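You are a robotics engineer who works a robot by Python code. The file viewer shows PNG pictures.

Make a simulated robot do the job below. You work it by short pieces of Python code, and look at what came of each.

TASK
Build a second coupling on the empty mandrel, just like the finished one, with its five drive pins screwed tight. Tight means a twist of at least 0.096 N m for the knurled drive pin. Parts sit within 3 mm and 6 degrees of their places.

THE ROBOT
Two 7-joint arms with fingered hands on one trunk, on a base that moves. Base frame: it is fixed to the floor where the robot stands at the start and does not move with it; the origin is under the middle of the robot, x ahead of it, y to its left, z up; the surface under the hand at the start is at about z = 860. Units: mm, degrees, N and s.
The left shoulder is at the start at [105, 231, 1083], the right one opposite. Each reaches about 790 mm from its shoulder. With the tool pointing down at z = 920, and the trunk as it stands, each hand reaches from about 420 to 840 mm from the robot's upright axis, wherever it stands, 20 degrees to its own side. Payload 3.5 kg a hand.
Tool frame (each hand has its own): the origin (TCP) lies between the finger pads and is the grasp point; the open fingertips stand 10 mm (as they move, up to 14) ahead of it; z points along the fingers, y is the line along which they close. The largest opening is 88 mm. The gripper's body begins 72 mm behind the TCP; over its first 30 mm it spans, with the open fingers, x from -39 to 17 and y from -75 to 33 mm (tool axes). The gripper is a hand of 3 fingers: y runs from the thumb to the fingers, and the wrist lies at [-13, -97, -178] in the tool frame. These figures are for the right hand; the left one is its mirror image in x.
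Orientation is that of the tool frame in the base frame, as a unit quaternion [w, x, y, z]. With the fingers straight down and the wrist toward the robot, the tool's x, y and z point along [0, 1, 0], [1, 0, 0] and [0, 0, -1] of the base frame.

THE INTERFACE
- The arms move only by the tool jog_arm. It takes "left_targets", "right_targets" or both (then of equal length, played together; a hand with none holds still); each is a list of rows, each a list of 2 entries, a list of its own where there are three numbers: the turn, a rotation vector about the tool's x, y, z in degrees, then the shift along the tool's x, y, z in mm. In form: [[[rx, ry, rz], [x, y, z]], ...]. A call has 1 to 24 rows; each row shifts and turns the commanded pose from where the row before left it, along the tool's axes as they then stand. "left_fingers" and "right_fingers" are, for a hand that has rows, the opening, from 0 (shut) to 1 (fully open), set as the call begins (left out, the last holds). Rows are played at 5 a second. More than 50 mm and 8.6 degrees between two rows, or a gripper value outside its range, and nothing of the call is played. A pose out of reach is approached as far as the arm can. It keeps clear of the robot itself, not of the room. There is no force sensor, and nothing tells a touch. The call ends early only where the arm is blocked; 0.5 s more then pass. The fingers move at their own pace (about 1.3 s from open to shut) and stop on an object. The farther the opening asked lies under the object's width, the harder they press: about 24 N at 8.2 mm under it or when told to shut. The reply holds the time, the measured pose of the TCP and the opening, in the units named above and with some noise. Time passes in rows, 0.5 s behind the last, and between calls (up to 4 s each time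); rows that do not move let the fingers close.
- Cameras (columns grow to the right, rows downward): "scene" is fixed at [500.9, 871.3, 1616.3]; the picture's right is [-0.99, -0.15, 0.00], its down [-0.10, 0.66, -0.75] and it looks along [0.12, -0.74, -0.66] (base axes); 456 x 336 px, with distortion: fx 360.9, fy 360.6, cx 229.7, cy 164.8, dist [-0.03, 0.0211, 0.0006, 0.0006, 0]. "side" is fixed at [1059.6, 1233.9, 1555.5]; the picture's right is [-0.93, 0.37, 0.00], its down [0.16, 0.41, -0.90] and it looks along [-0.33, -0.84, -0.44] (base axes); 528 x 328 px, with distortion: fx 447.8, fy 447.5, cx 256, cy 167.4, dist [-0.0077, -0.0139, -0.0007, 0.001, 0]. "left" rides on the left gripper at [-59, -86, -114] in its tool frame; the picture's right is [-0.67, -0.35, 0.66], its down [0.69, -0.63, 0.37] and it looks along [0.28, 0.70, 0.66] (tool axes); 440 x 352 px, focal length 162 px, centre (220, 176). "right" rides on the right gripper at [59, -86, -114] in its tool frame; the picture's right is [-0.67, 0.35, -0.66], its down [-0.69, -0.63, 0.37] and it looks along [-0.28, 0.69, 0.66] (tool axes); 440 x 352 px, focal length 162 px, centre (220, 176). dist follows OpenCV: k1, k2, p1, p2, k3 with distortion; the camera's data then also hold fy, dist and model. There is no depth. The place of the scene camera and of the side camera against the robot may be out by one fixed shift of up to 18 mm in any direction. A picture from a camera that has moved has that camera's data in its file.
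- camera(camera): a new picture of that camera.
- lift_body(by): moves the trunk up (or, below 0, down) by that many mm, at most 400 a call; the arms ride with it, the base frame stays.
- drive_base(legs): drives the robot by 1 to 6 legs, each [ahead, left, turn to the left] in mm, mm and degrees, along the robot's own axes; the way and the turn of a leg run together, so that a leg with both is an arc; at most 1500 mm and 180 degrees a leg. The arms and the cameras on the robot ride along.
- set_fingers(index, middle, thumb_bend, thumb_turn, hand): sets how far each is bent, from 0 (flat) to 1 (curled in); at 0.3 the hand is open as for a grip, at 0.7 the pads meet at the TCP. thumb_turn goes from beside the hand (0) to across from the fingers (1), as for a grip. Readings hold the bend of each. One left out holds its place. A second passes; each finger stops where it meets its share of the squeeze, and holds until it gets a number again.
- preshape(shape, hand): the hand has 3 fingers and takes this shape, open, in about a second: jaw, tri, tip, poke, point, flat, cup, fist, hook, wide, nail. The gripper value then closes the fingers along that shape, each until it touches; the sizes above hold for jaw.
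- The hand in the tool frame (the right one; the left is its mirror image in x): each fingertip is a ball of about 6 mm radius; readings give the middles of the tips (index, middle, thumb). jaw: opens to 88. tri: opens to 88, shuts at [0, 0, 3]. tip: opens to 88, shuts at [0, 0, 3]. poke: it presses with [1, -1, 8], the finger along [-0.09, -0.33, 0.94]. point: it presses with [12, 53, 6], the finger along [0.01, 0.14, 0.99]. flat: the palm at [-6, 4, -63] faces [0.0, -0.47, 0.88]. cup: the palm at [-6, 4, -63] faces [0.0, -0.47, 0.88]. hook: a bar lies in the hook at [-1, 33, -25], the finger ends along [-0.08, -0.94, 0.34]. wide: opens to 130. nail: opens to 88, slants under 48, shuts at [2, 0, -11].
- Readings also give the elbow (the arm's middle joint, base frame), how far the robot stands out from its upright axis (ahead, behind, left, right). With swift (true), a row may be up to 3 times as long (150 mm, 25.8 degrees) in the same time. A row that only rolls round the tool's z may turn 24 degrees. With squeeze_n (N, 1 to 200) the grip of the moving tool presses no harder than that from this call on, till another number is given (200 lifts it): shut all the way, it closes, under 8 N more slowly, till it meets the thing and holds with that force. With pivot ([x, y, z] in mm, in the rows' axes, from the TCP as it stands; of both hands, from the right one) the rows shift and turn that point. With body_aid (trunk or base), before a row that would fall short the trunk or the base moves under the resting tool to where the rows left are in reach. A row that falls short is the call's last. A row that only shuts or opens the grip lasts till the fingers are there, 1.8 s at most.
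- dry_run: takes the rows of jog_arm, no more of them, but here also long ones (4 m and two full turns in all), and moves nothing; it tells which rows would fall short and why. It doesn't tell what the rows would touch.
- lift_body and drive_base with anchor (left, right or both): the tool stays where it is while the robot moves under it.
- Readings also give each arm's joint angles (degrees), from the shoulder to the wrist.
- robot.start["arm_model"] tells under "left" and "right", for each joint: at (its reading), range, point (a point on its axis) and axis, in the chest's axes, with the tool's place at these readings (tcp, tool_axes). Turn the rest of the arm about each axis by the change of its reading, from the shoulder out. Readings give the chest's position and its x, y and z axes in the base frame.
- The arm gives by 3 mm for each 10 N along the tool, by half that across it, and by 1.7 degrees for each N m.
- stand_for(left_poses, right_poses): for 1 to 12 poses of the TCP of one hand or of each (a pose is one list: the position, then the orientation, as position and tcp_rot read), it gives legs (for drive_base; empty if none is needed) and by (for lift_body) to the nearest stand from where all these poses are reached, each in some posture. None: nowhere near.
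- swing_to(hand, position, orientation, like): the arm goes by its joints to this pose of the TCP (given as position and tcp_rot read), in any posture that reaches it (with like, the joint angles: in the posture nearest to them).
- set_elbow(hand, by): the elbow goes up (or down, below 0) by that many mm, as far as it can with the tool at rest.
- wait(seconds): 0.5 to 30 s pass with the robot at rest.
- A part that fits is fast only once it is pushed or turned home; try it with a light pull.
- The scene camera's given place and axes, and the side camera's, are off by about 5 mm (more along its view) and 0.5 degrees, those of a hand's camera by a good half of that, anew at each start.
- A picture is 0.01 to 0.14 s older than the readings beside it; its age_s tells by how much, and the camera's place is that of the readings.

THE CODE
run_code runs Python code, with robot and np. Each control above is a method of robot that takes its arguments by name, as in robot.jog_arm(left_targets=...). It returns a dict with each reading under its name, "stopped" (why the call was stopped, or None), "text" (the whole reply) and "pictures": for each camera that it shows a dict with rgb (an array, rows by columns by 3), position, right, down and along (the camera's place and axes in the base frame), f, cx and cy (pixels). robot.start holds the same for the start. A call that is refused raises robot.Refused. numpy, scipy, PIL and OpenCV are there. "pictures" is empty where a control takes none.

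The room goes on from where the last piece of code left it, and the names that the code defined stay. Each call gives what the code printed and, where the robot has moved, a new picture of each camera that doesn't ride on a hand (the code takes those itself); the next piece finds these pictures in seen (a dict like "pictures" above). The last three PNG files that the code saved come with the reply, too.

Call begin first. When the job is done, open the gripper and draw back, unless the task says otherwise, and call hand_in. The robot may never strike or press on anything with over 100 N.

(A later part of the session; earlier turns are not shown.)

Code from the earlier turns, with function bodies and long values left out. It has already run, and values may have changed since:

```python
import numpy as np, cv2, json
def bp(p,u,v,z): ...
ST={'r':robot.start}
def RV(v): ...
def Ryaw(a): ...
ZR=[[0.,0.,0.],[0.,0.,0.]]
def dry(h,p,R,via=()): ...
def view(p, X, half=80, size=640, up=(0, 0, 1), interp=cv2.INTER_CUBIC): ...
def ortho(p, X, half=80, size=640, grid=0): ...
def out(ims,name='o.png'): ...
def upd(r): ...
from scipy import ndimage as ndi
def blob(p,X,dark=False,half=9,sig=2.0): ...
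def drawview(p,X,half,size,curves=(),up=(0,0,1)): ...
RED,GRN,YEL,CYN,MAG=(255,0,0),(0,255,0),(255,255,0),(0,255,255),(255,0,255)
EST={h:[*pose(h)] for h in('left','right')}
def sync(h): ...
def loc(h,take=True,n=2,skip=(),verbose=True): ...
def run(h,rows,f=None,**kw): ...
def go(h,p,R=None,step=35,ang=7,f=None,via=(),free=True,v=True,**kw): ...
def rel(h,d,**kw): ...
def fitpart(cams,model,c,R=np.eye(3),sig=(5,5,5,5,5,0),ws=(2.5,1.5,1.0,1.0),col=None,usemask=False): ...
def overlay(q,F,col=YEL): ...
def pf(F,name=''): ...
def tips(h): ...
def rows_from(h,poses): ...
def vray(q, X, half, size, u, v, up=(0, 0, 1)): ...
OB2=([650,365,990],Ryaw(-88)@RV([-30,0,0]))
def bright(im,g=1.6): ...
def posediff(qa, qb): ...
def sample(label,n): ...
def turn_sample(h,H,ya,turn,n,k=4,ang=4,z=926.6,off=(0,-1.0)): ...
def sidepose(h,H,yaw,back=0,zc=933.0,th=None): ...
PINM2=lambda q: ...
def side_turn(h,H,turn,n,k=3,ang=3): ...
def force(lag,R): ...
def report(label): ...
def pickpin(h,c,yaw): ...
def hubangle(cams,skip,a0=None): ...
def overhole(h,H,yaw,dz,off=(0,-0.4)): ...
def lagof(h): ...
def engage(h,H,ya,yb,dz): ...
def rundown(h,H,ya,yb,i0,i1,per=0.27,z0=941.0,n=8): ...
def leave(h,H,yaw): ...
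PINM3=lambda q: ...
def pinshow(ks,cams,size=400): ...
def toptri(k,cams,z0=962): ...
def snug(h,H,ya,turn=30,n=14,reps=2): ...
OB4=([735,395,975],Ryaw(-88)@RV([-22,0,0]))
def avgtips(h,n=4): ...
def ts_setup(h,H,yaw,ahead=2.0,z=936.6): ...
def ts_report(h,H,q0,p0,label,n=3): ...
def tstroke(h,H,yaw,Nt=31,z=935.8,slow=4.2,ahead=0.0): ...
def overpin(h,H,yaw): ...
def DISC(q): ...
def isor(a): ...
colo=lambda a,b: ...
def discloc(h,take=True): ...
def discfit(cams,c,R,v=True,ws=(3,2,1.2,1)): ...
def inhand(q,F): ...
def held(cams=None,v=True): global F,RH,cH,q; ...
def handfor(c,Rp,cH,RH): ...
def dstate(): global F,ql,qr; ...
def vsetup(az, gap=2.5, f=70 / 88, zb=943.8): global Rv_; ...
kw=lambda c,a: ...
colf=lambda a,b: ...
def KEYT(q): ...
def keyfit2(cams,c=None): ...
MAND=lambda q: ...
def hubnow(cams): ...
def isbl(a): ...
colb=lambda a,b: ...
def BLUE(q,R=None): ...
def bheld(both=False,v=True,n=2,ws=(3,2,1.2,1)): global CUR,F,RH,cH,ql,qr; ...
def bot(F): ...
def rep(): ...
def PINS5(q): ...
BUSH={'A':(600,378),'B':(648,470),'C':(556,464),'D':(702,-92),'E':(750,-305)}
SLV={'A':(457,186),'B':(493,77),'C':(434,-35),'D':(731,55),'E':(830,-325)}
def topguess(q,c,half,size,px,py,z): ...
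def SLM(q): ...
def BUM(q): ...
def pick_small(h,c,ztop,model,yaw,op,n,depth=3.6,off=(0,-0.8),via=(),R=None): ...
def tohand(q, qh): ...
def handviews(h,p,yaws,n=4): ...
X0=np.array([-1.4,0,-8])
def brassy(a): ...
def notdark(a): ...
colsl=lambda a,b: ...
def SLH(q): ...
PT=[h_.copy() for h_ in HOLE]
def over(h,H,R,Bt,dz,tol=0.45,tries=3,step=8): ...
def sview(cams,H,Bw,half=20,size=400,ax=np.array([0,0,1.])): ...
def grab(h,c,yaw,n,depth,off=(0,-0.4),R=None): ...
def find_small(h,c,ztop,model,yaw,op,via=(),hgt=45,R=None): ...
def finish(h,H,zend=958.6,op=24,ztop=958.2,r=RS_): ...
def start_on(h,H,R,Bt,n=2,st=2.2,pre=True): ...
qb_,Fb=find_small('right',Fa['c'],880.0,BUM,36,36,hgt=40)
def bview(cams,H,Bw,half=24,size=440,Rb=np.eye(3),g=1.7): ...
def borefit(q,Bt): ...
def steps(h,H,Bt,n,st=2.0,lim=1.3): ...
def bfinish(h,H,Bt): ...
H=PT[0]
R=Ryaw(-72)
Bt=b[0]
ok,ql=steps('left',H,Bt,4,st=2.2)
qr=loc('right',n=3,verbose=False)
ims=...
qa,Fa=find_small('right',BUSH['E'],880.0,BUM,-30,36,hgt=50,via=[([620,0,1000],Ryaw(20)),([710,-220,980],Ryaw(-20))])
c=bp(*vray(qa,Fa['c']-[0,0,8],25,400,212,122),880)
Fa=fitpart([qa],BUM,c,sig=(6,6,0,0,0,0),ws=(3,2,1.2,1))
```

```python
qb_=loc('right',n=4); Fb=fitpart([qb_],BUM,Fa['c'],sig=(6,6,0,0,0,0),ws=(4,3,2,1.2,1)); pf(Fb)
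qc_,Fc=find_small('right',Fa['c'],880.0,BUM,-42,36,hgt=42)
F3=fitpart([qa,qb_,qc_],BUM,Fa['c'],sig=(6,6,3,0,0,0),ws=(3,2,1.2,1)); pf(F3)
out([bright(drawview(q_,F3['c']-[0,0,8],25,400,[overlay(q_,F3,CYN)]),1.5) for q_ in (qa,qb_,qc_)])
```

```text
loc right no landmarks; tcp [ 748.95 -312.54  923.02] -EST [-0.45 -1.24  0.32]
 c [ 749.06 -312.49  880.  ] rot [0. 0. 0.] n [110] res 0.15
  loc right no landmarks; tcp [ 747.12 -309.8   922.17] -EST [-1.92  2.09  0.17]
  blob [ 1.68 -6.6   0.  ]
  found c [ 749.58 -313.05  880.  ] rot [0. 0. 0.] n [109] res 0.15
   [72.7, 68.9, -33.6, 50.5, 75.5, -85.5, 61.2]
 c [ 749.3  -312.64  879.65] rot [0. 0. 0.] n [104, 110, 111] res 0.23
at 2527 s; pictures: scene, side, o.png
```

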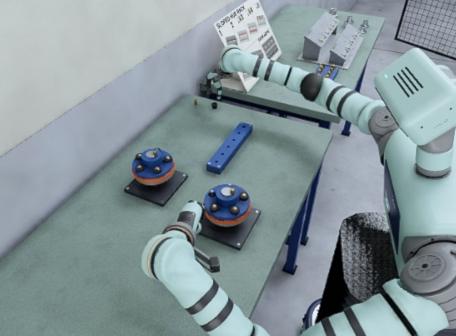

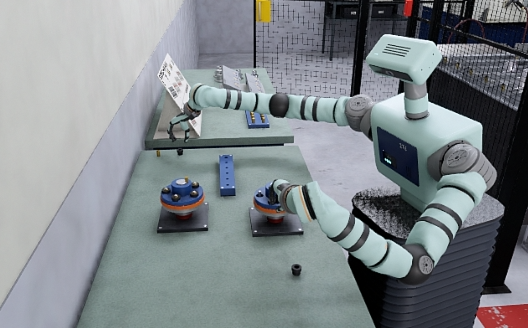

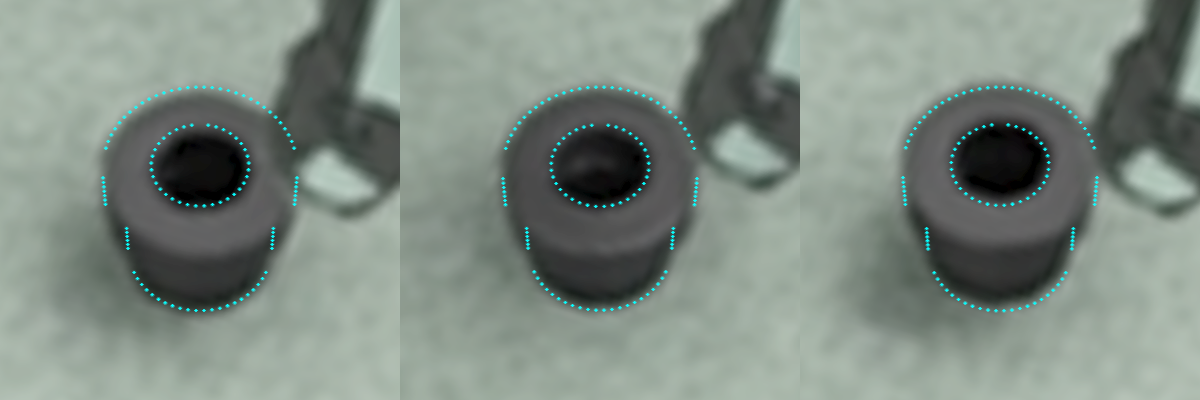

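```python
h='right'; R=Ryaw(-42); c=F3['c'].copy(); tgt=np.array([0.2,0.0])
p=c-R@np.r_[tgt,0]+[0,0,3-3.4]
go(h,p+[0,0,14],R,step=12,v=False); loc(h,verbose=False); go(h,p+[0,0,3],R,step=6,v=False); loc(h,verbose=False); go(h,p,R,v=False)
for i in range(4):
    q=loc(h,verbose=False,n=3); b=borefit(q,np.r_[tgt,q['tcp'][2]-c[2]+20]); print(b,q['tcp']-p); e=b[0][:2]-tgt
    if np.abs(e).max()<0.6: break
    rel(h,R@np.r_[e,0]*0.9,v=False,free=False)
run(h,[ZR],0.0,squeeze_n=6); run(h,[ZR]*4,0.0); tips(h); q=loc(h,take=False,verbose=False); Bt=np.r_[0,0,q['tcp'][2]-c[2]+20-0.6]
rel(h,[0,0,10],step=3,v=False); rel(h,[0,0,30],step=10,v=False); tips(h)
H=PT[1]; R=Ryaw(0)
go(h,H+[0,0,45]-R@Bt,R,via=[(np.array([700,-200,985.]),Ryaw(-30)),([620,80,1025],Ryaw(0))],step=25,v=False); qr=loc(h,verbose=False,n=3)
b=borefit(qr,Bt); print(b); Bt=b[0]
qr=over(h,H,R,Bt,34.0); ql=loc('left',n=5,verbose=False); qr=loc('right',n=4,verbose=False,take=False); Bw=qr['tcp']+qr['R']@Bt; print(ST['r']['right_joint angles'])
out([bview((qr,ql),Bw+[0,0,4],Bw)])
```

```text
(array([-1.21,  1.52, 19.24]), [60], 0.23) [-0.83  1.33 -0.36]
(array([-0.1 ,  0.14, 19.96]), [60], 0.15) [-0.28 -0.57  0.37]
   right tri 17.9 [0.63, 0.63, 0.6, 1.0] [[7.0, 13.4, 3.1], [-6.6, 12.0, 2.8], [0.0, -17.3, 2.6]]
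   right tri 18.0 [0.63, 0.64, 0.6, 1.0] [[8.2, 12.8, 2.7], [-6.6, 12.0, 2.8], [0.0, -17.3, 2.6]]
(array([ 1.63, -0.76, 19.52]), [60], 0.15)
  mouth-pin [ 0.42 -0.33 33.45] 4 tries 1
[103.2, 50.5, -57.0, 113.2, 109.9, -123.6, 122.9]
at 2542 s; pictures: scene, side, o.png
```

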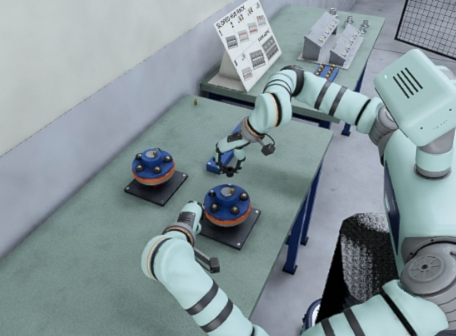

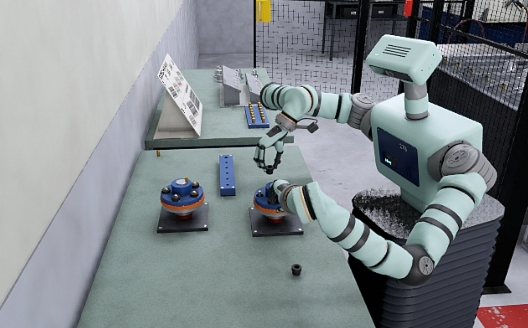

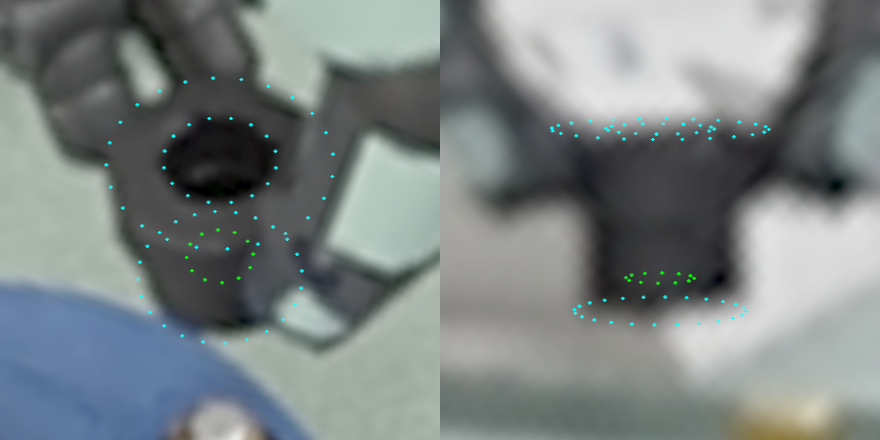

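```python
go(h,H+[0,0,8]-R@Bt,R,step=10,v=False); loc(h,verbose=False)
qr=over(h,H,R,Bt,-1.5,tol=0.4)
ok,qr=steps(h,H,Bt,4,st=2.2); print(ok)
ims=bview((qr,),H-[0,0,8],qr['tcp']+qr['R']@Bt,size=400)
out(ims)
```

```text
mouth-pin [ 0.38  0.37 -2.29] 5 tries 2
  lag [-0.9  -0.01  0.67] mouth [-0.51  0.35] z 958.6 [ 0.3 -0.3 19.5] [-0.1, -17.2, 2.6]
  lag [-0.47  0.2   1.38] mouth [-0.08  0.56] z 957.1 [ 0.1 -0.1 19.5] [-0.1, -17.2, 2.6]
False
at 2545 s; pictures: scene, side, o.png
```

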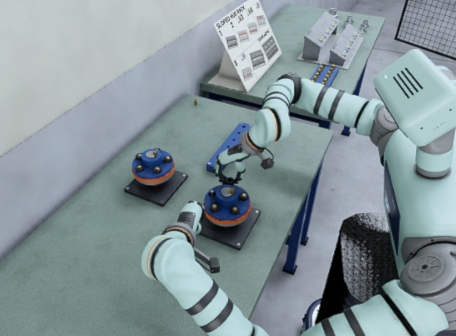

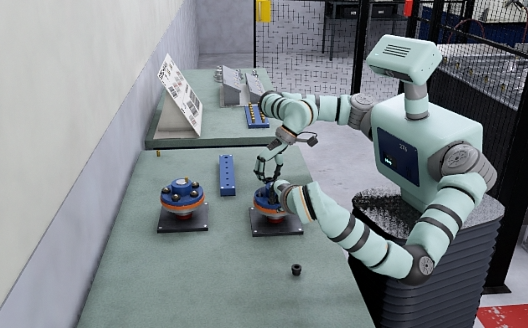

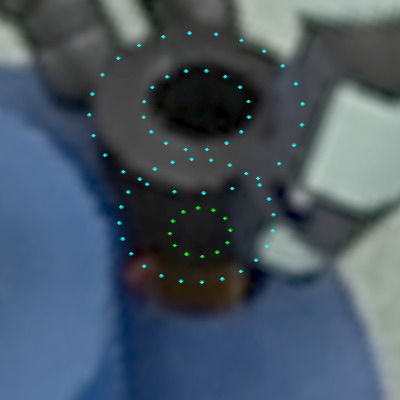

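```python
rel(h,[0,0,4],v=False,free=False); qr=loc(h,n=4,verbose=False); print(borefit(qr,Bt)); tips(h)
ims=bview((qr,),H-[0,0,8],qr['tcp']+qr['R']@Bt,size=400)
rel(h,[0,0,38],step=10,v=False); qr=loc(h,n=4,verbose=False); ql=loc('left',n=5,verbose=False); b=borefit(qr,Bt); print(b); Bw=qr['tcp']+qr['R']@b[0]
out(ims+bview((qr,ql),Bw+[0,0,4],Bw,size=400))
```

```text
(array([ 0.39, -0.42, 19.52]), [60], 0.15)
   right tri 17.7 [0.63, 0.63, 0.61, 1.0] [[6.7, 14.4, 3.5], [-7.6, 12.6, 3.1], [-0.1, -17.2, 2.6]]
(array([ 0.41, -0.47, 19.52]), [60], 0.2)
at 2547 s; pictures: scene, side, o.png
```

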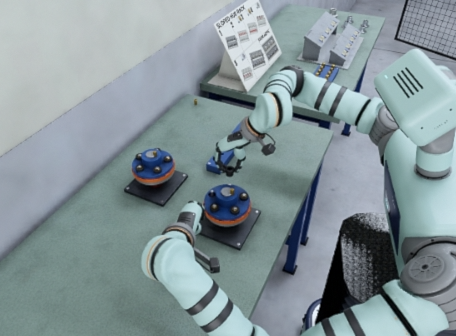

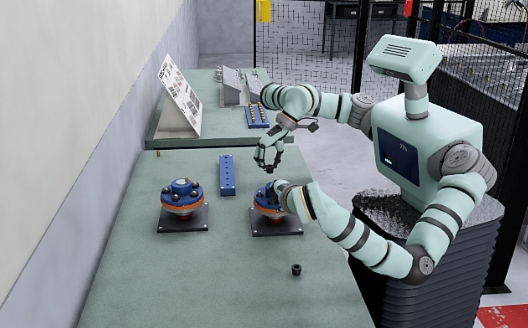

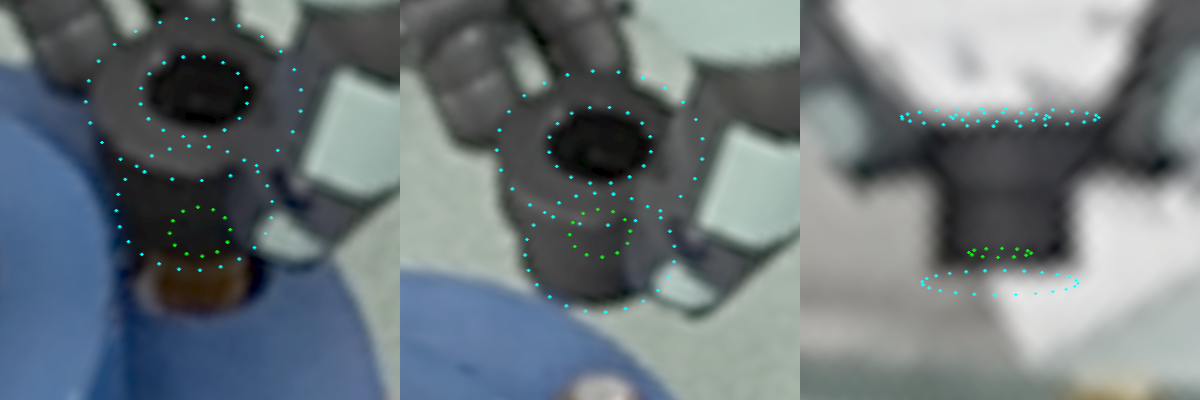

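```python
Bt=np.array([1.6,-1.0,19.3]); R=RV([-3.0,0,0])@Ryaw(0)
print('axis after',R@np.array([-1.2,0.55,-20])/20)
go(h,H+[0,0,8]-R@Bt,R,step=10,v=False); loc(h,verbose=False)
qr=over(h,H,R,Bt,-2.0,tol=0.35); ims=bview((qr,),H-[0,0,8],qr['tcp']+qr['R']@Bt,size=400)
def circle_down(h,dz,r=0.5,n=8):
    p,R=EST[h]; P_=[(p+[r*np.sin(2*np.pi*i/n*1.0)*min(1,i/2,(n-i)/1.0+0),r*np.cos(2*np.pi*i/n)*min(1,i/2,(n-i)/1.0),-dz*i/n],R) for i in range(1,n+1)]
    run(h,rows_from(h,P_))
for i in range(2):
    circle_down(h,2.6); qr=loc(h,take=False,verbose=False); m=qr['tcp']+qr['R']@Bt; print('lag',qr['tcp']-EST[h][0],m-H,borefit(qr,Bt)[0],ST['r'][h+'_fingertips'])
ims+=bview((qr,),H-[0,0,8],m,size=400); out(ims)
```

```text
axis after [ 0.03 -0.01  1.  ]
  mouth-pin [-0.38 -0.21 -2.31] 5 tries 3
lag [0.36 0.78 0.21] [-0.02  0.58 -4.66] [ 1.   -0.27 19.33] [[7.3, 13.7, 4.1], [-7.6, 12.6, 3.1], [-0.8, -17.5, 1.6]]
lag [0.17 1.61 0.58] [-0.23  1.4  -6.89] [ 1.05 -0.41 19.33] [[7.3, 13.7, 4.1], [-7.6, 12.6, 3.1], [-0.8, -17.5, 1.6]]
at 2553 s; pictures: scene, side, o.png
```

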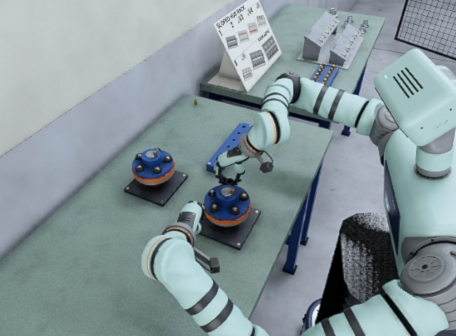

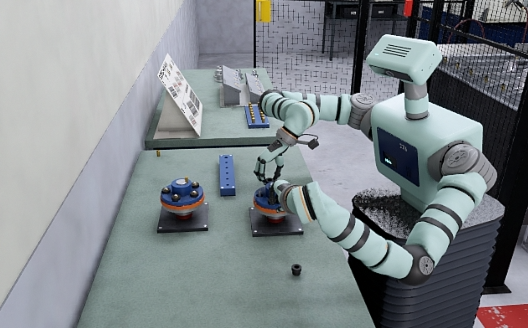

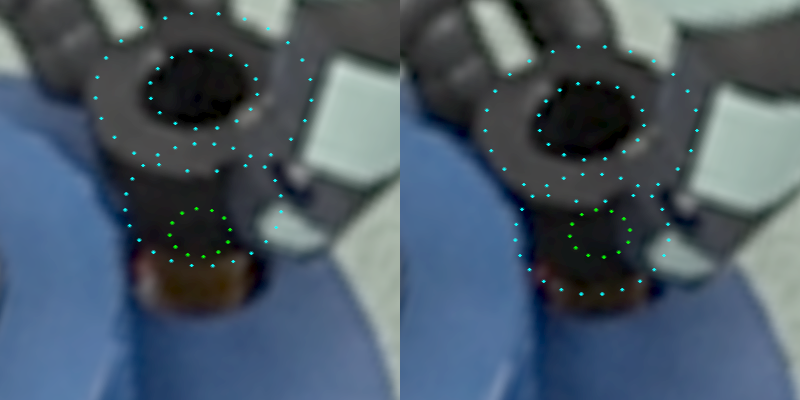

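```python
rel(h,[0.2,-1.0,-1.5],v=False,free=False); ok,qr=steps(h,H,Bt,3,st=2.0,lim=2.2)
ims=bview((qr,),H-[0,0,8],qr['tcp']+qr['R']@Bt,size=400)
if ok:
    ok,qr=steps(h,H,Bt,2,st=2.0,lim=2.2)
run(h,[ZR]*3,36/88); rel(h,[0,0,26],step=6,v=False); qr=loc(h,n=4,verbose=False)
ims+=bview((qr,),H-[0,0,8],np.r_[H[:2],937.0],size=400); out(ims)
```

```text
lag [0.27 1.   0.58] mouth [ 0.08 -0.2 ] z 951.9 [ 0.7 -0.4 19.3] [-0.8, -17.5, 1.6]
  lag [-0.02  1.46  0.2 ] mouth [-0.19  0.24] z 949.5 [ 0.1 -0.3 19.4] [-0.8, -17.5, 1.6]
  lag [0.24 1.55 0.69] mouth [0.05 0.34] z 948.0 [ 0.4 -0.5 19.4] [-0.8, -17.5, 1.6]
  lag [ 0.59  0.7  -0.13] mouth [ 0.39 -0.5 ] z 945.2 [ 0.9  0.2 19.3] [-0.2, -13.7, 1.8]
  lag [0.58 0.61 0.63] mouth [ 0.38 -0.58] z 944.0 [ 3.4 -1.1 19.2] [-0.2, -13.7, 1.8]
at 2560 s; pictures: scene, side, o.png
```

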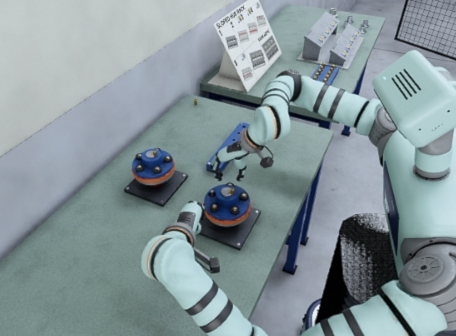

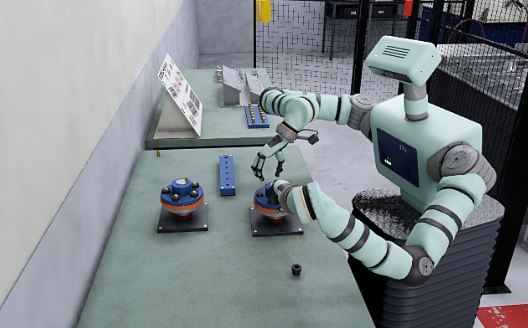

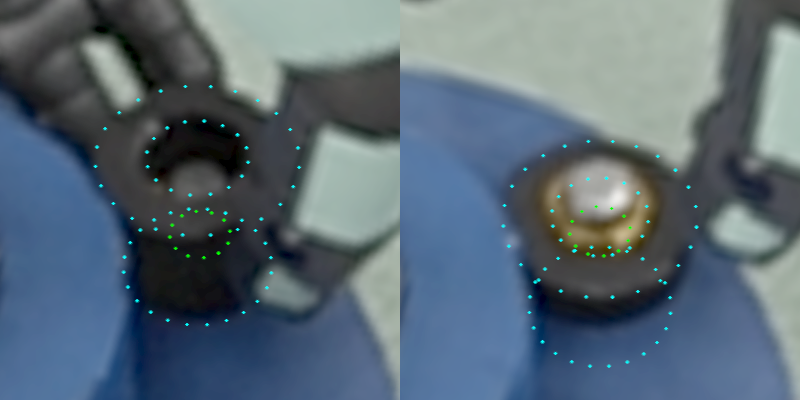

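```python
rel('right',[0,0,50],step=12,v=False); go('right',[620,20,1100],Ryaw(0),v=False)
go('left',[620,420,1120],Ryaw(-60),v=False)
r=ST['r']; print({k:v for k,v in r.items() if k not in('pictures','text') and 'left_' not in k and 'right_' not in k})
print(r['text'][-900:])
# place of the far sleeve from the earlier pictures
for q_ in (qa,qb_,qc_):
    F_=None
    c=np.r_[SLV['E'],881.5]; im=ortho(q_,c-[0,0,10],30,240).astype(float); m=brassy(im.reshape(-1,3)).reshape(240,240)
    if m.sum()>100:
        cy,cx=ndi.center_of_mass(m); c=c+[-(cy-119.5)/4,-(cx-119.5)/4,0]; F_=fitpart([q_],SLM,c,sig=(6,6,0,0,0,0),ws=(3,2,1.2,1)); pf(F_,'sleeve E')
```

```text
{'stopped': None, 'clock': 2564.8, "left joints allow a turn about the tool's z of": [30.0, -140.0], 'trunk travel left (down, up)': [-148.0, 307.0], 'robot x, y, heading': [85.4, 268.4, -0.2], 'stands out': [591.0, 250.0, 482.0, 536.0], 'chest position': [131.7, 270.5, 1064.6], 'chest axes': [[0.9682, -0.0021, -0.2503], [0.0022, 1.0, 0.0], [0.2503, -0.0005, 0.9682]], 'short': False}
ipper_width: 7.3
left_shape: tri
left_bend: [0.65, 0.66, 0.67, 1.0]
left_fingertips: [[-7.5, 10.9, 3.7], [7.4, 11.1, 3.3], [-0.5, -10.8, 3.5]]
left_joint angles: [95.1, 59.5, -29.7, 91.5, 137.0, -115.7, 36.2]
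left_elbow: [441.8, 672.4, 1112.5]
right_position: [617.9, 20.6, 1100.9]
right_tcp_rot: [0.003, 0.708, 0.706, 0.0]
right_gripper_width: 35.9
right_shape: tri
right_bend: [0.54, 0.54, 0.54, 1.0]
right_fingertips: [[6.6, 24.2, 3.2], [-7.7, 24.5, 3.1], [0.3, -25.0, 3.3]]
right_joint angles: [93.4, 76.3, -36.5, 108.6, 120.8, -121.9, 92.7]
right_elbow: [378.5, -197.1, 1129.7]
left joints allow a turn about the tool's z of: [30.0, -140.0]
trunk travel left (down, up): [-148.0, 307.0]
robot x, y, heading: [85.4, 268.4, -0.2]
stands out: [591.0, 250.0, 482.0, 536.0]
chest position: [131.7, 270.5, 1064.6]
chest axes: [[0.9682, -0.0021, -0.2503], [0.0022, 1.0, 0.0], [0.2503, -0.0005, 0.9682]]
sleeve E c [ 829.76 -327.3   881.5 ] rot [0. 0. 0.] n [70] res 0.12
sleeve E c [ 832.85 -336.23  881.5 ] rot [0. 0. 0.] n [56] res 0.26
sleeve E c [ 830.32 -328.1   881.5 ] rot [0. 0. 0.] n [75] res 0.13
at 2565 s; pictures: scene, side
```

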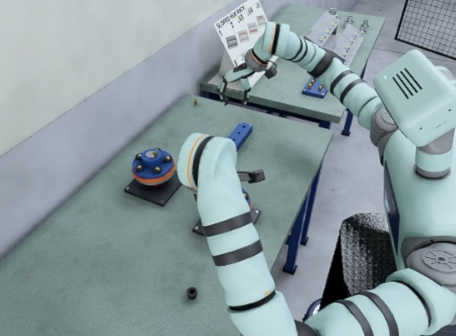

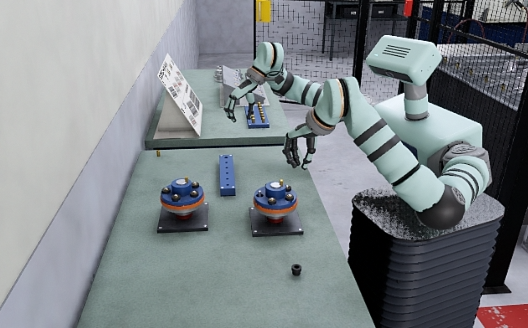

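```python
go('left',[600,600,1170],Ryaw(-40),v=False); go('right',[620,20,1130],Ryaw(-10),v=False)
r=upd(robot.drive_base(legs=[[-67,-220,0]])); sync('left'); sync('right'); print(r['stopped'],r['robot x, y, heading'],r['left_position'],r['right_position'])
SE=np.array([830.0,-327.7,881.5])
for yw in (-40,-20,0):
    print(yw,dry('right',SE-[0,0,3],Ryaw(yw),via=[(SE+[0,0,50],Ryaw(yw))]).split('\n')[0][:330])
```

```text
None [14.7, 52.9, 0.2] [531.5, 382.2, 1170.6] [551.5, -197.4, 1131.5]
-40 right hand would fall short: row 2, 3 (row 2: the arm is stretched; short by 54.0 mm and 5.0 degrees; the last pose is in reach with the trunk moved by -100.0 mm; with body_aid the robot looks for a place from which the rows are in reach)
-20 right hand would fall short: row 2, 3 (row 2: the arm is stretched; short by 46.0 mm and 1.0 degrees; the last pose is in reach with the trunk moved by -100.0 mm; with body_aid the robot looks for a place from which the rows are in reach)
0 right hand would fall short: row 2, 3 (row 2: the arm is stretched; short by 54.0 mm and 1.0 degrees; the last pose is in reach with the trunk moved by -100.0 mm; with body_aid the robot looks for a place from which the rows are in reach)
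at 2570 s; pictures: scene, side
```

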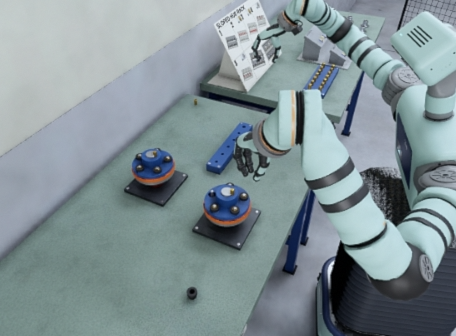

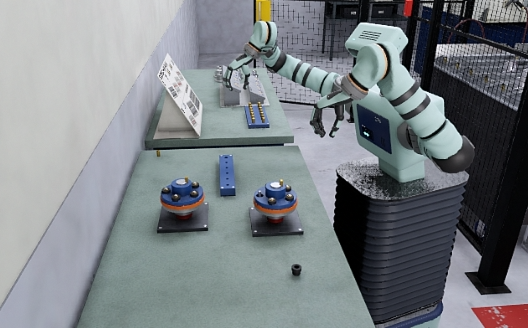

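```python
r=upd(robot.lift_body(by=-120)); sync('left'); sync('right'); print(r['stopped'],r['chest position'],r['left_position'],r['right_position'],r['right_elbow'],r['left_elbow'])
for yw in (-40,-20,0):
    print(yw,dry('right',SE-[0,0,3],Ryaw(yw),via=[(SE+[0,0,50],Ryaw(yw))]).split('\n')[0][:230])
```

```text
None [125.2, 51.6, 920.4] [526.8, 382.5, 1053.0] [548.9, -198.4, 1014.4] [324.2, -415.1, 1053.7] [294.7, 546.0, 1014.6]
-40 right hand would fall short: row 2 (row 2: the arm is stretched; short by 11.0 mm and 1.0 degrees; another posture of the arm reaches the last pose; with body_aid the robot looks for a place from which the rows are in reach)
-20 right hand would fall short: row 2 (row 2: the arm is stretched; short by 5.0 mm and 0.0 degrees; another posture of the arm reaches the last pose; with body_aid the robot looks for a place from which the rows are in reach)
0 right hand would fall short: row 2, 3 (row 2: the arm is stretched; short by 13.0 mm and 0.0 degrees; another posture of the arm reaches the last pose; with body_aid the robot looks for a place from which the rows are in reach)
at 2572 s; pictures: scene, side
```

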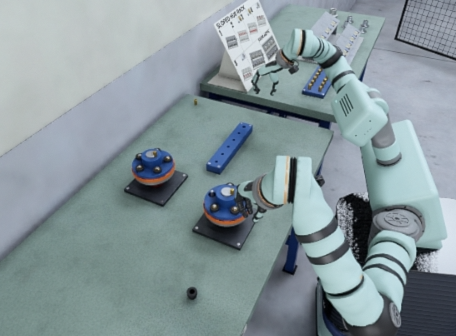

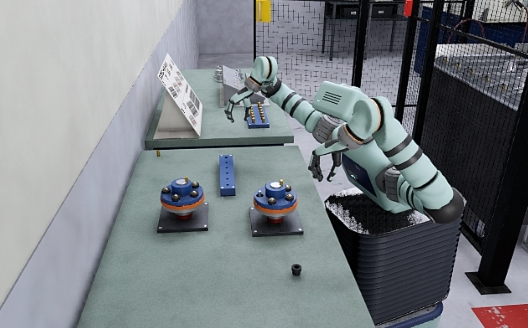

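```python
YE=-22
Ra=Ryaw(YE)@RV([-12,0,0]); Rg=Ryaw(YE)@RV([-3,0,0]); print(Ra[:,2],Rg[:,2])
print(dry('right',SE-[0,0,3],Rg,via=[(np.array([720,-280,985.]),Ra),(SE+[0,0,45],Ra),(SE+[0,0,14],Rg)]).split('\n')[0][:300])
print(dry('right',SE+[15,-6,-3],Rg,via=[(np.array([720,-280,985.]),Ra),(SE+[0,0,45],Ra),(SE+[10,-4,14],Rg)]).split('\n')[0][:300])
```

```text
[ 0.19 -0.08 -0.98] [ 0.05 -0.02 -1.  ]
every row is in reach
every row is in reach
at 2572 s; pictures: scene, side
```

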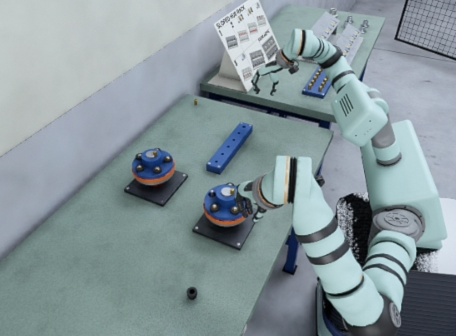

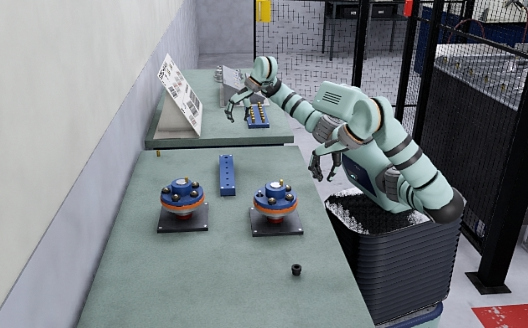

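```python
go('right',[660,-170,975],Ryaw(0),f=24/88,v=False); loc('right')
qa,Fa=find_small('right',SE,881.5,SLM,YE,24,hgt=42,via=[([760,-290,960],Ra)],R=Ra)
print(ST['r']['right_elbow'])
go('right',Fa['c']+[0,0,22],Rg,step=10,v=False); qb_=loc('right',n=4); Fb=fitpart([qb_],SLM,Fa['c'],sig=(6,6,0,0,0,0),ws=(3,2,1.2,1),col=colsl); pf(Fb); print(ST['r']['right_joint angles'])
out([bright(drawview(q_,F_['c']-[0,0,8],25,400,[overlay(q_,F_,CYN)]),1.3) for q_,F_ in ((qa,Fa),(qb_,Fb))])
```

```text
loc right F2 K1 K3 K4 d [ 0.67  0.64 -0.62] res 0.09 sd [0.14 0.19 0.28] tcp [ 662.77 -169.43  972.11] -EST [ 2.28  0.32 -2.19]
  loc right no landmarks; tcp [ 831.01 -326.89  924.12] -EST [0.91 0.81 0.2 ]
  blob [-0.11  0.3   0.  ]
  found c [ 829.92 -327.38  881.5 ] rot [0. 0. 0.] n [68] res 0.09
   [115.1, 64.2, -56.8, 55.4, 80.5, -86.0, 63.5]
[435.9, -346.1, 978.3]
  loc right no landmarks; tcp [ 830.7  -328.09  903.36] -EST [ 0.78 -0.72 -0.14]
 c [ 829.84 -328.43  881.5 ] rot [0. 0. 0.] n [59] res 0.15
[117.5, 57.8, -55.8, 41.0, 86.2, -90.8, 56.4]
at 2577 s; pictures: scene, side, o.png
```

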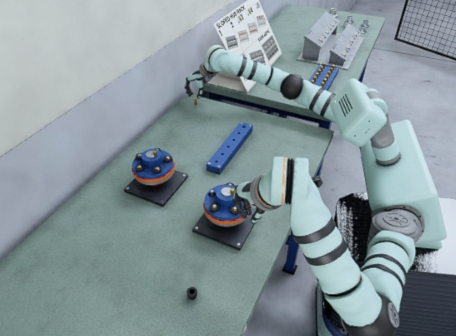

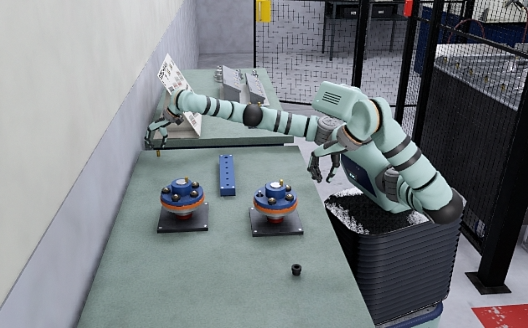

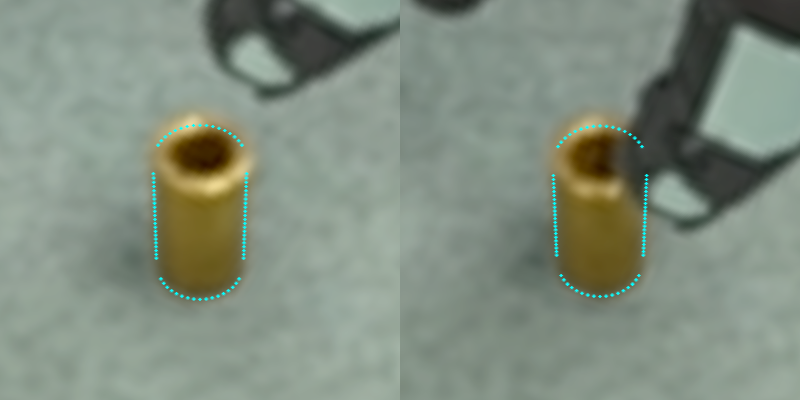

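```python
h='right'; c=np.array([829.9,-327.95,881.5]); tgt=np.array([-0.3,-0.6]); p=c-Rg@np.r_[tgt,0]+[0,0,-2.3]
go(h,p+[0,0,8],Rg,step=8,v=False); loc(h,verbose=False); go(h,p,Rg,step=5,v=False)
for i in range(3):
    q=loc(h,verbose=False,n=3); F_=fitpart([q],SLM,c,sig=(4,4,0,0,0,0),ws=(3,2,1.2,1),col=lambda a,b:colsl(a,b)&notdark(a)&notdark(b)); b=q['R'].T@(F_['c']-q['tcp']); print(b,F_['n'],F_['res'],q['tcp']-p); e=b[:2]-tgt
    if np.abs(e).max()<0.7: break
    rel(h,Rg@np.r_[e,0]*0.8,v=False,free=False)
im=bright(drawview(q,F_['c']-[0,0,8],25,400,[overlay(q,F_,CYN)]),1.3)
run(h,[ZR],0.0,squeeze_n=5); run(h,[ZR]*4,0.0); tips(h)
rel(h,[0,0,10],step=3,v=False); go(h,[790,-305,935],Ryaw(YE)@RV([-8,0,0]),step=12,v=False); tips(h)
go(h,[640,-190,1000],Ryaw(0),step=25,v=False); q=loc(h,n=3); own=tohand(q,q); tips(h)
out([im,bright(drawview(own,X0,25,400,[(np.array([X0+[0,0,10.5],X0-[0,0,11]]),RED)]),1.3)])
```

```text
[-0.2   0.04 -2.95] [38] 0.12 [-0.84 -1.19 -0.68]
   right tri 4.5 [0.69, 0.68, 0.67, 1.0] [[7.7, 6.4, 3.1], [-8.0, 9.5, 2.4], [-1.1, -9.7, 2.3]]
   right tri 3.3 [0.69, 0.68, 0.68, 1.0] [[7.7, 6.4, 3.1], [-8.4, 8.4, 2.3], [0.9, -10.2, 2.6]]
  loc right K1 K3 K4 d [0.04 0.26 0.05] res 0.08 sd [0.19 0.21 0.33] tcp [ 639.05 -188.69 1000.02] -EST [-0.39  0.96  0.55]
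   right tri 5.2 [0.69, 0.68, 0.67, 1.0] [[7.7, 6.4, 3.1], [-6.8, 9.2, 2.9], [-0.1, -10.3, 2.4]]
at 2586 s; pictures: scene, side, o.png
```

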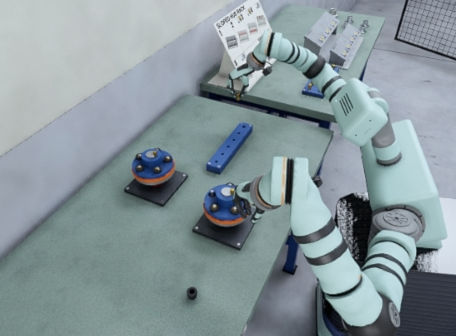

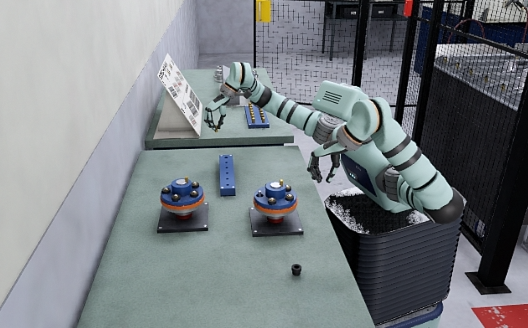

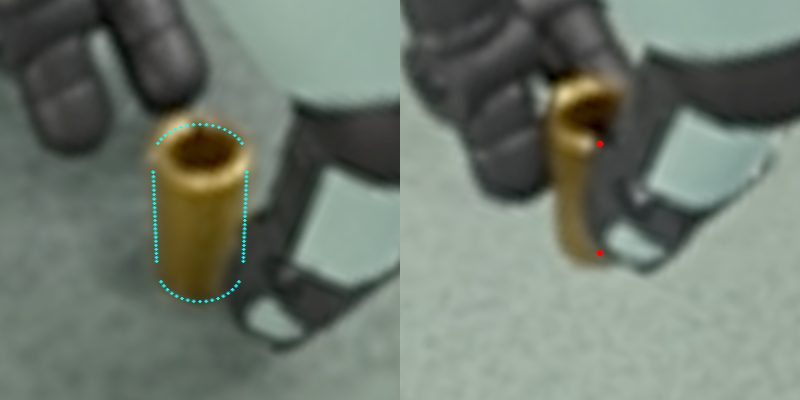

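```python
go('right',[570,-190,1000],Ryaw(10),step=20,v=False)
r=upd(robot.lift_body(by=120)); sync('left'); sync('right'); print(r['stopped'],r['short'],r['chest position'],r['left_position'],r['right_position'],r['trunk travel left (down, up)']); tips('right')
r=upd(robot.drive_base(legs=[[68,218,0]])); sync('left'); sync('right'); print(r['stopped'],r['robot x, y, heading'],r['left_position'],r['right_position'],r['right_joint angles'],r['left_joint angles']); tips('right')
```

```text
None False [64.2, 50.9, 1064.1] [531.6, 382.2, 1169.0] [570.4, -191.3, 1117.6] [-148.0, 306.0]
   right tri 5.4 [0.7, 0.69, 0.67, 1.0] [[7.7, 6.4, 3.1], [-6.8, 8.5, 2.6], [0.3, -10.6, 1.6]]
None [83.7, 267.3, 0.1] [600.9, 600.6, 1169.8] [638.5, 28.3, 1119.7] [108.0, 80.0, -55.6, 100.9, 121.3, -103.3, 70.7] [98.5, 87.8, -38.3, 85.9, 147.4, -114.0, 30.4]
   right tri 5.4 [0.7, 0.69, 0.67, 1.0] [[7.7, 6.4, 3.1], [-6.8, 8.5, 2.6], [0.3, -10.6, 1.6]]
at 2592 s; pictures: scene, side
```

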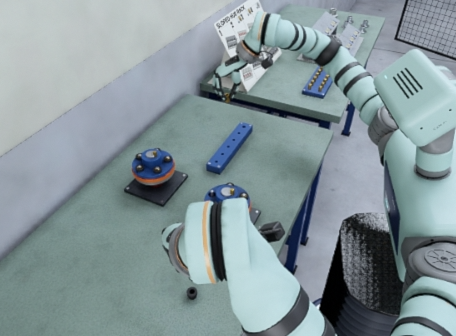

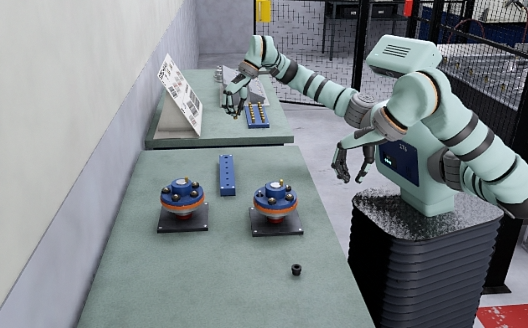

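```python
go('left',*OB4,via=[([680,470,1060],Ryaw(-70)@RV([-15,0,0]))],v=False); ql=loc('left',n=4)
H=PT[2]; R=Ryaw(72)@RV([-3,0,0]); Bt=np.array([-0.6,-0.5,18.6])
go('right',H+[0,0,45]-R@Bt,R,via=[([645,170,1040],Ryaw(60))],step=25,v=False); qr=loc('right',n=4)
for q_ in (qr,ql):
    b=blob(q_,H,half=6,sig=1.5); print(None if b is None else (bp(q_,*b[0],962.3)-H).round(2))
go('right',H+[0,0,14]-R@Bt,R,step=12,v=False); loc('right',verbose=False)
qr=over('right',H,R,Bt,4.0); ql=loc('left',n=5,verbose=False); qr=loc('right',n=4,verbose=False,take=False)
Bw=qr['tcp']+qr['R']@Bt; print(qr['position'],ql['position'])
out([sview((qr,ql),H,Bw),[bright(view(q_,H+[0,0,3],20,400),1.3) for q_ in (qr,ql)]])
```

```text
loc left M1 M4 K1 K2 d [-1.02  0.35  0.24] res 0.15 sd [0.28 0.33 0.37] tcp [732.23 392.21 975.24] -EST [-2.32 -1.6   0.1 ]
  loc right M2 M3 F1 d [ 0.2   0.27 -1.04] res 0.08 sd [0.23 0.23 0.34] tcp [ 644.92  236.81 1025.78] -EST [ 0.28 -1.21 -0.26]
[0.01 0.2  0.  ]
[-0.31 -0.63  0.  ]
  mouth-pin [-0.25  0.13  4.69] 3 tries 1
[ 559.48  169.16 1099.01] [ 668.9   517.3  1049.75]
at 2600 s; pictures: scene, side, o.png
```

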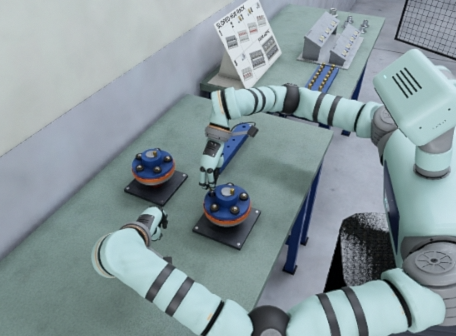

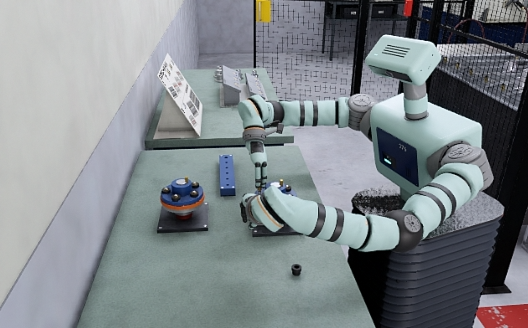

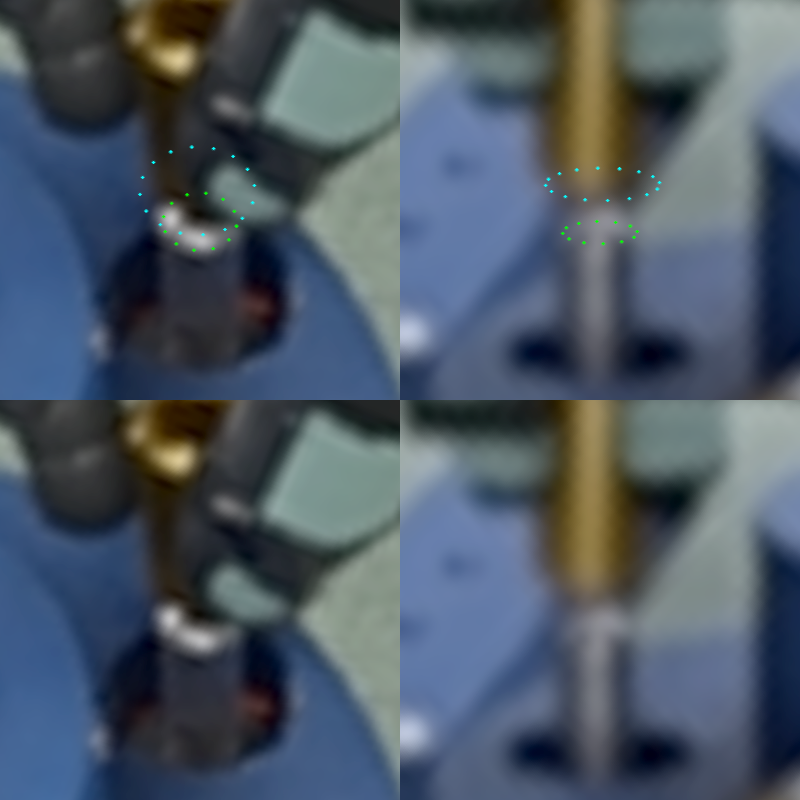

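```python
Bt=Bt+R.T@np.array([0.95,0.0,0.3]); print(Bt)
start_on('right',H,R,Bt)
```

```text
[-1.5  -0.19 18.32]
  mouth-pin [-0.49 -0.55  1.37] 3 tries 3
  lag [ 0.45 -0.02  0.39] mouth [-0.   -0.54 -0.46] [[7.5, 5.9, 2.3], [-7.8, 8.3, 3.3], [-0.9, -11.0, 3.0]]
  lag [0.07 0.07 0.61] mouth [-0.4  -0.46 -2.45] [[7.5, 5.9, 2.3], [-7.8, 8.3, 3.3], [-0.7, -10.2, 2.6]]
at 2603 s; pictures: scene, side, o.png
```

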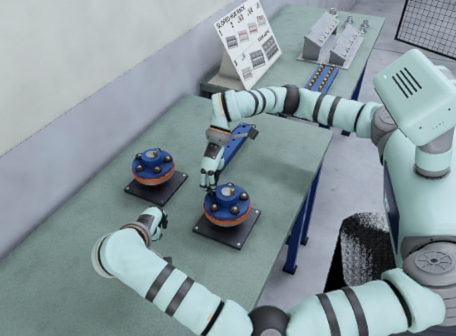

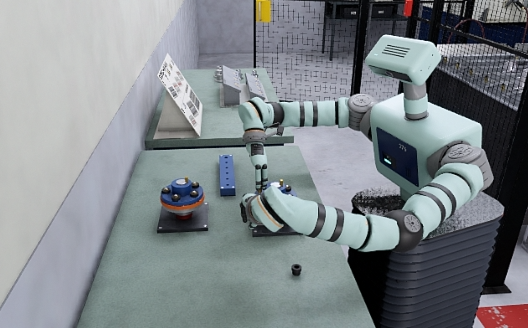

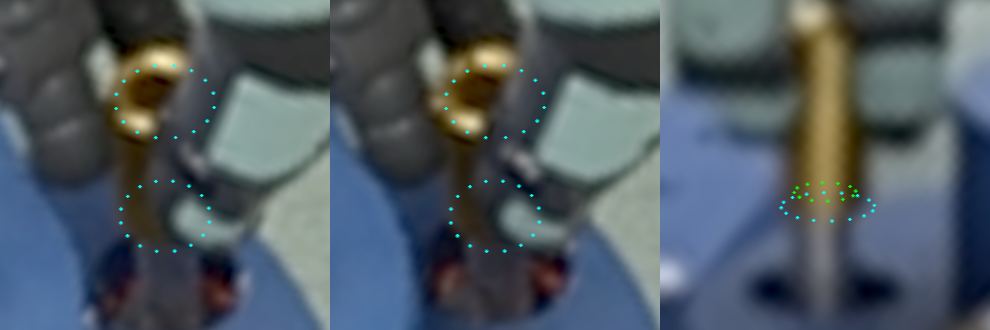

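```python
ims=finish('right',H); assert ims is not None
go('right',[680,90,990],Ryaw(80)@RV([-15,0,0]),via=[([660,150,1030],None)],f=0.2,v=False); loc('right')
qa,Fa=find_small('left',(648,470),880.0,BUM,-70,36,hgt=42)
ims.append(bright(drawview(qa,Fa['c']-[0,0,8],25,330,[overlay(qa,Fa,CYN)]),1.5)); out(ims)
```

```text
lag [0.02 0.39 0.59] z 974.4
  lag [0.17 0.63 0.18] z 966.4
  lag [0.13 0.46 0.99] z 959.6
  loc right M1 M2 M3 K1 K2 d [ 0.48  0.77 -0.51] res 0.26 sd [0.22 0.17 0.33] tcp [679.92  88.45 990.61] -EST [ 0.27 -0.57  0.37]
  loc left M1 M3 M4 d [-1.43 -0.26 -0.  ] res 0.15 sd [0.29 0.44 0.4 ] tcp [648.6  469.99 921.78] -EST [ 0.77 -0.4  -0.12]
  blob None
  found c [645.55 471.75 880.  ] rot [0. 0. 0.] n [70] res 0.32
   [68.8, 64.4, -34.6, 94.5, 125.2, -89.1, -3.4]
at 2613 s; pictures: scene, side, o.png
```

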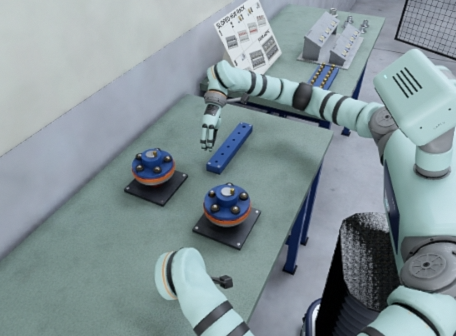

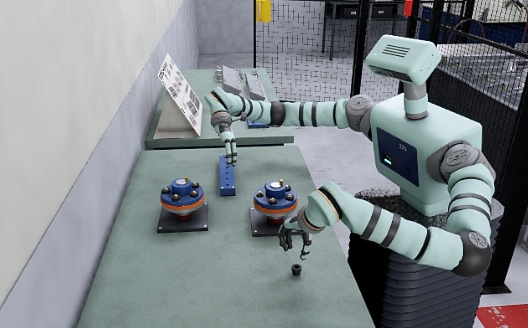

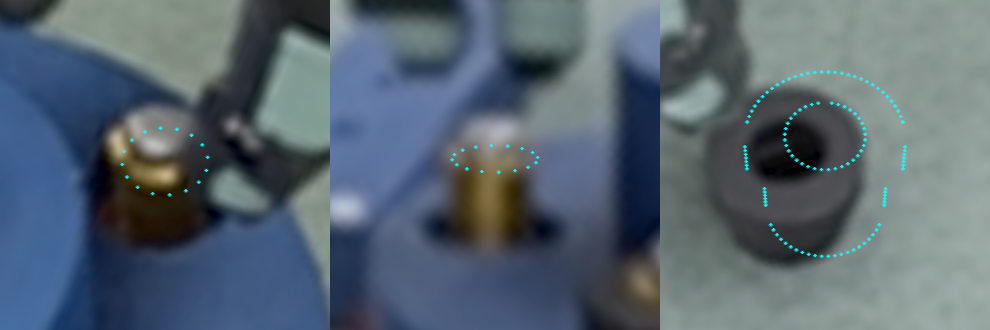

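```python
c=bp(*vray(qa,Fa['c']-[0,0,8],25,330,125,150),880); Fa=fitpart([qa],BUM,c,sig=(6,6,0,0,0,0),ws=(3,2,1.2,1)); pf(Fa)
qb_,Fb=find_small('left',Fa['c'],880.0,BUM,-90,36,hgt=42)
im=bright(drawview(qb_,Fb['c']-[0,0,8],25,400,[overlay(qb_,Fb,CYN)]),1.5); out([im])
assert np.linalg.norm(Fa['c']-Fb['c'])<2 and Fb['n'][0]>95
cH,RH=grab('left',(Fa['c']+Fb['c'])/2,-90,6,3.3,off=(-0.4,-0.3)); print(cH)
H=PT[2]; R=Ryaw(-108); Bt=cH+[0,0,19.2]
go('left',H+[0,0,50]-R@Bt,R,via=[(np.array([660,400,1010.]),Ryaw(-95)),(np.array([660,300,1035.]),Ryaw(-100))],step=22,v=False); ql=loc('left',verbose=False,n=3)
b=borefit(ql,Bt); print(b); Bt=b[0]
go('left',H+[0,0,14]-R@Bt,R,step=12,v=False); loc('left',verbose=False)
ql=over('left',H,R,Bt,3.0); qr=loc('right',n=5,verbose=False); ql=loc('left',n=4,verbose=False,take=False); tips('left'); print(borefit(ql,Bt),ST['r']['left_joint angles'],qr['position'],ql['position'])
Bw=ql['tcp']+ql['R']@Bt
out([bview((ql,qr),H,Bw),[bright(view(q_,H+[0,0,6],24,440),1.7) for q_ in (ql,qr)]])
```

```text
c [647.42 477.86 880.  ] rot [0. 0. 0.] n [108] res 0.23
  loc left M3 M4 d [-0.48 -0.28  1.11] res 0.1 sd [0.33 0.66 0.49] tcp [647.45 476.59 922.5 ] -EST [ 0.04 -1.28  0.5 ]
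  blob None
  found c [647.38 477.94 880.  ] rot [0. 0. 0.] n [109] res 0.21
   [72.7, 60.2, -35.7, 83.9, 140.1, -104.3, -20.3]
  at [0.03 0.36 0.38] 4 1
   left tri 15.4 [0.62, 0.63, 0.64, 1.0] [[-7.9, 14.0, 4.6], [7.4, 15.0, 2.5], [0.6, -16.1, 2.6]]
   left tri 16.7 [0.61, 0.63, 0.63, 1.0] [[-7.7, 14.9, 3.8], [7.8, 14.3, 3.0], [-0.1, -15.8, 2.8]]
[-0.41  0.05  0.13]
(array([-0.68, -0.98, 19.33]), [60], 0.24)
  mouth-pin [0.34 0.62 2.7 ] 3 tries 3
   left tri 17.1 [0.62, 0.63, 0.62, 1.0] [[-7.2, 13.7, 3.2], [7.7, 14.6, 2.6], [0.2, -16.6, 2.8]]
(array([-0.82, -1.01, 19.33]), [60], 0.15) [98.0, 28.3, -45.9, 62.8, 139.2, -108.7, -16.4] [ 602.31  -14.26 1081.51] [ 616.35  342.88 1101.49]
at 2627 s; pictures: scene, side, o.png
```

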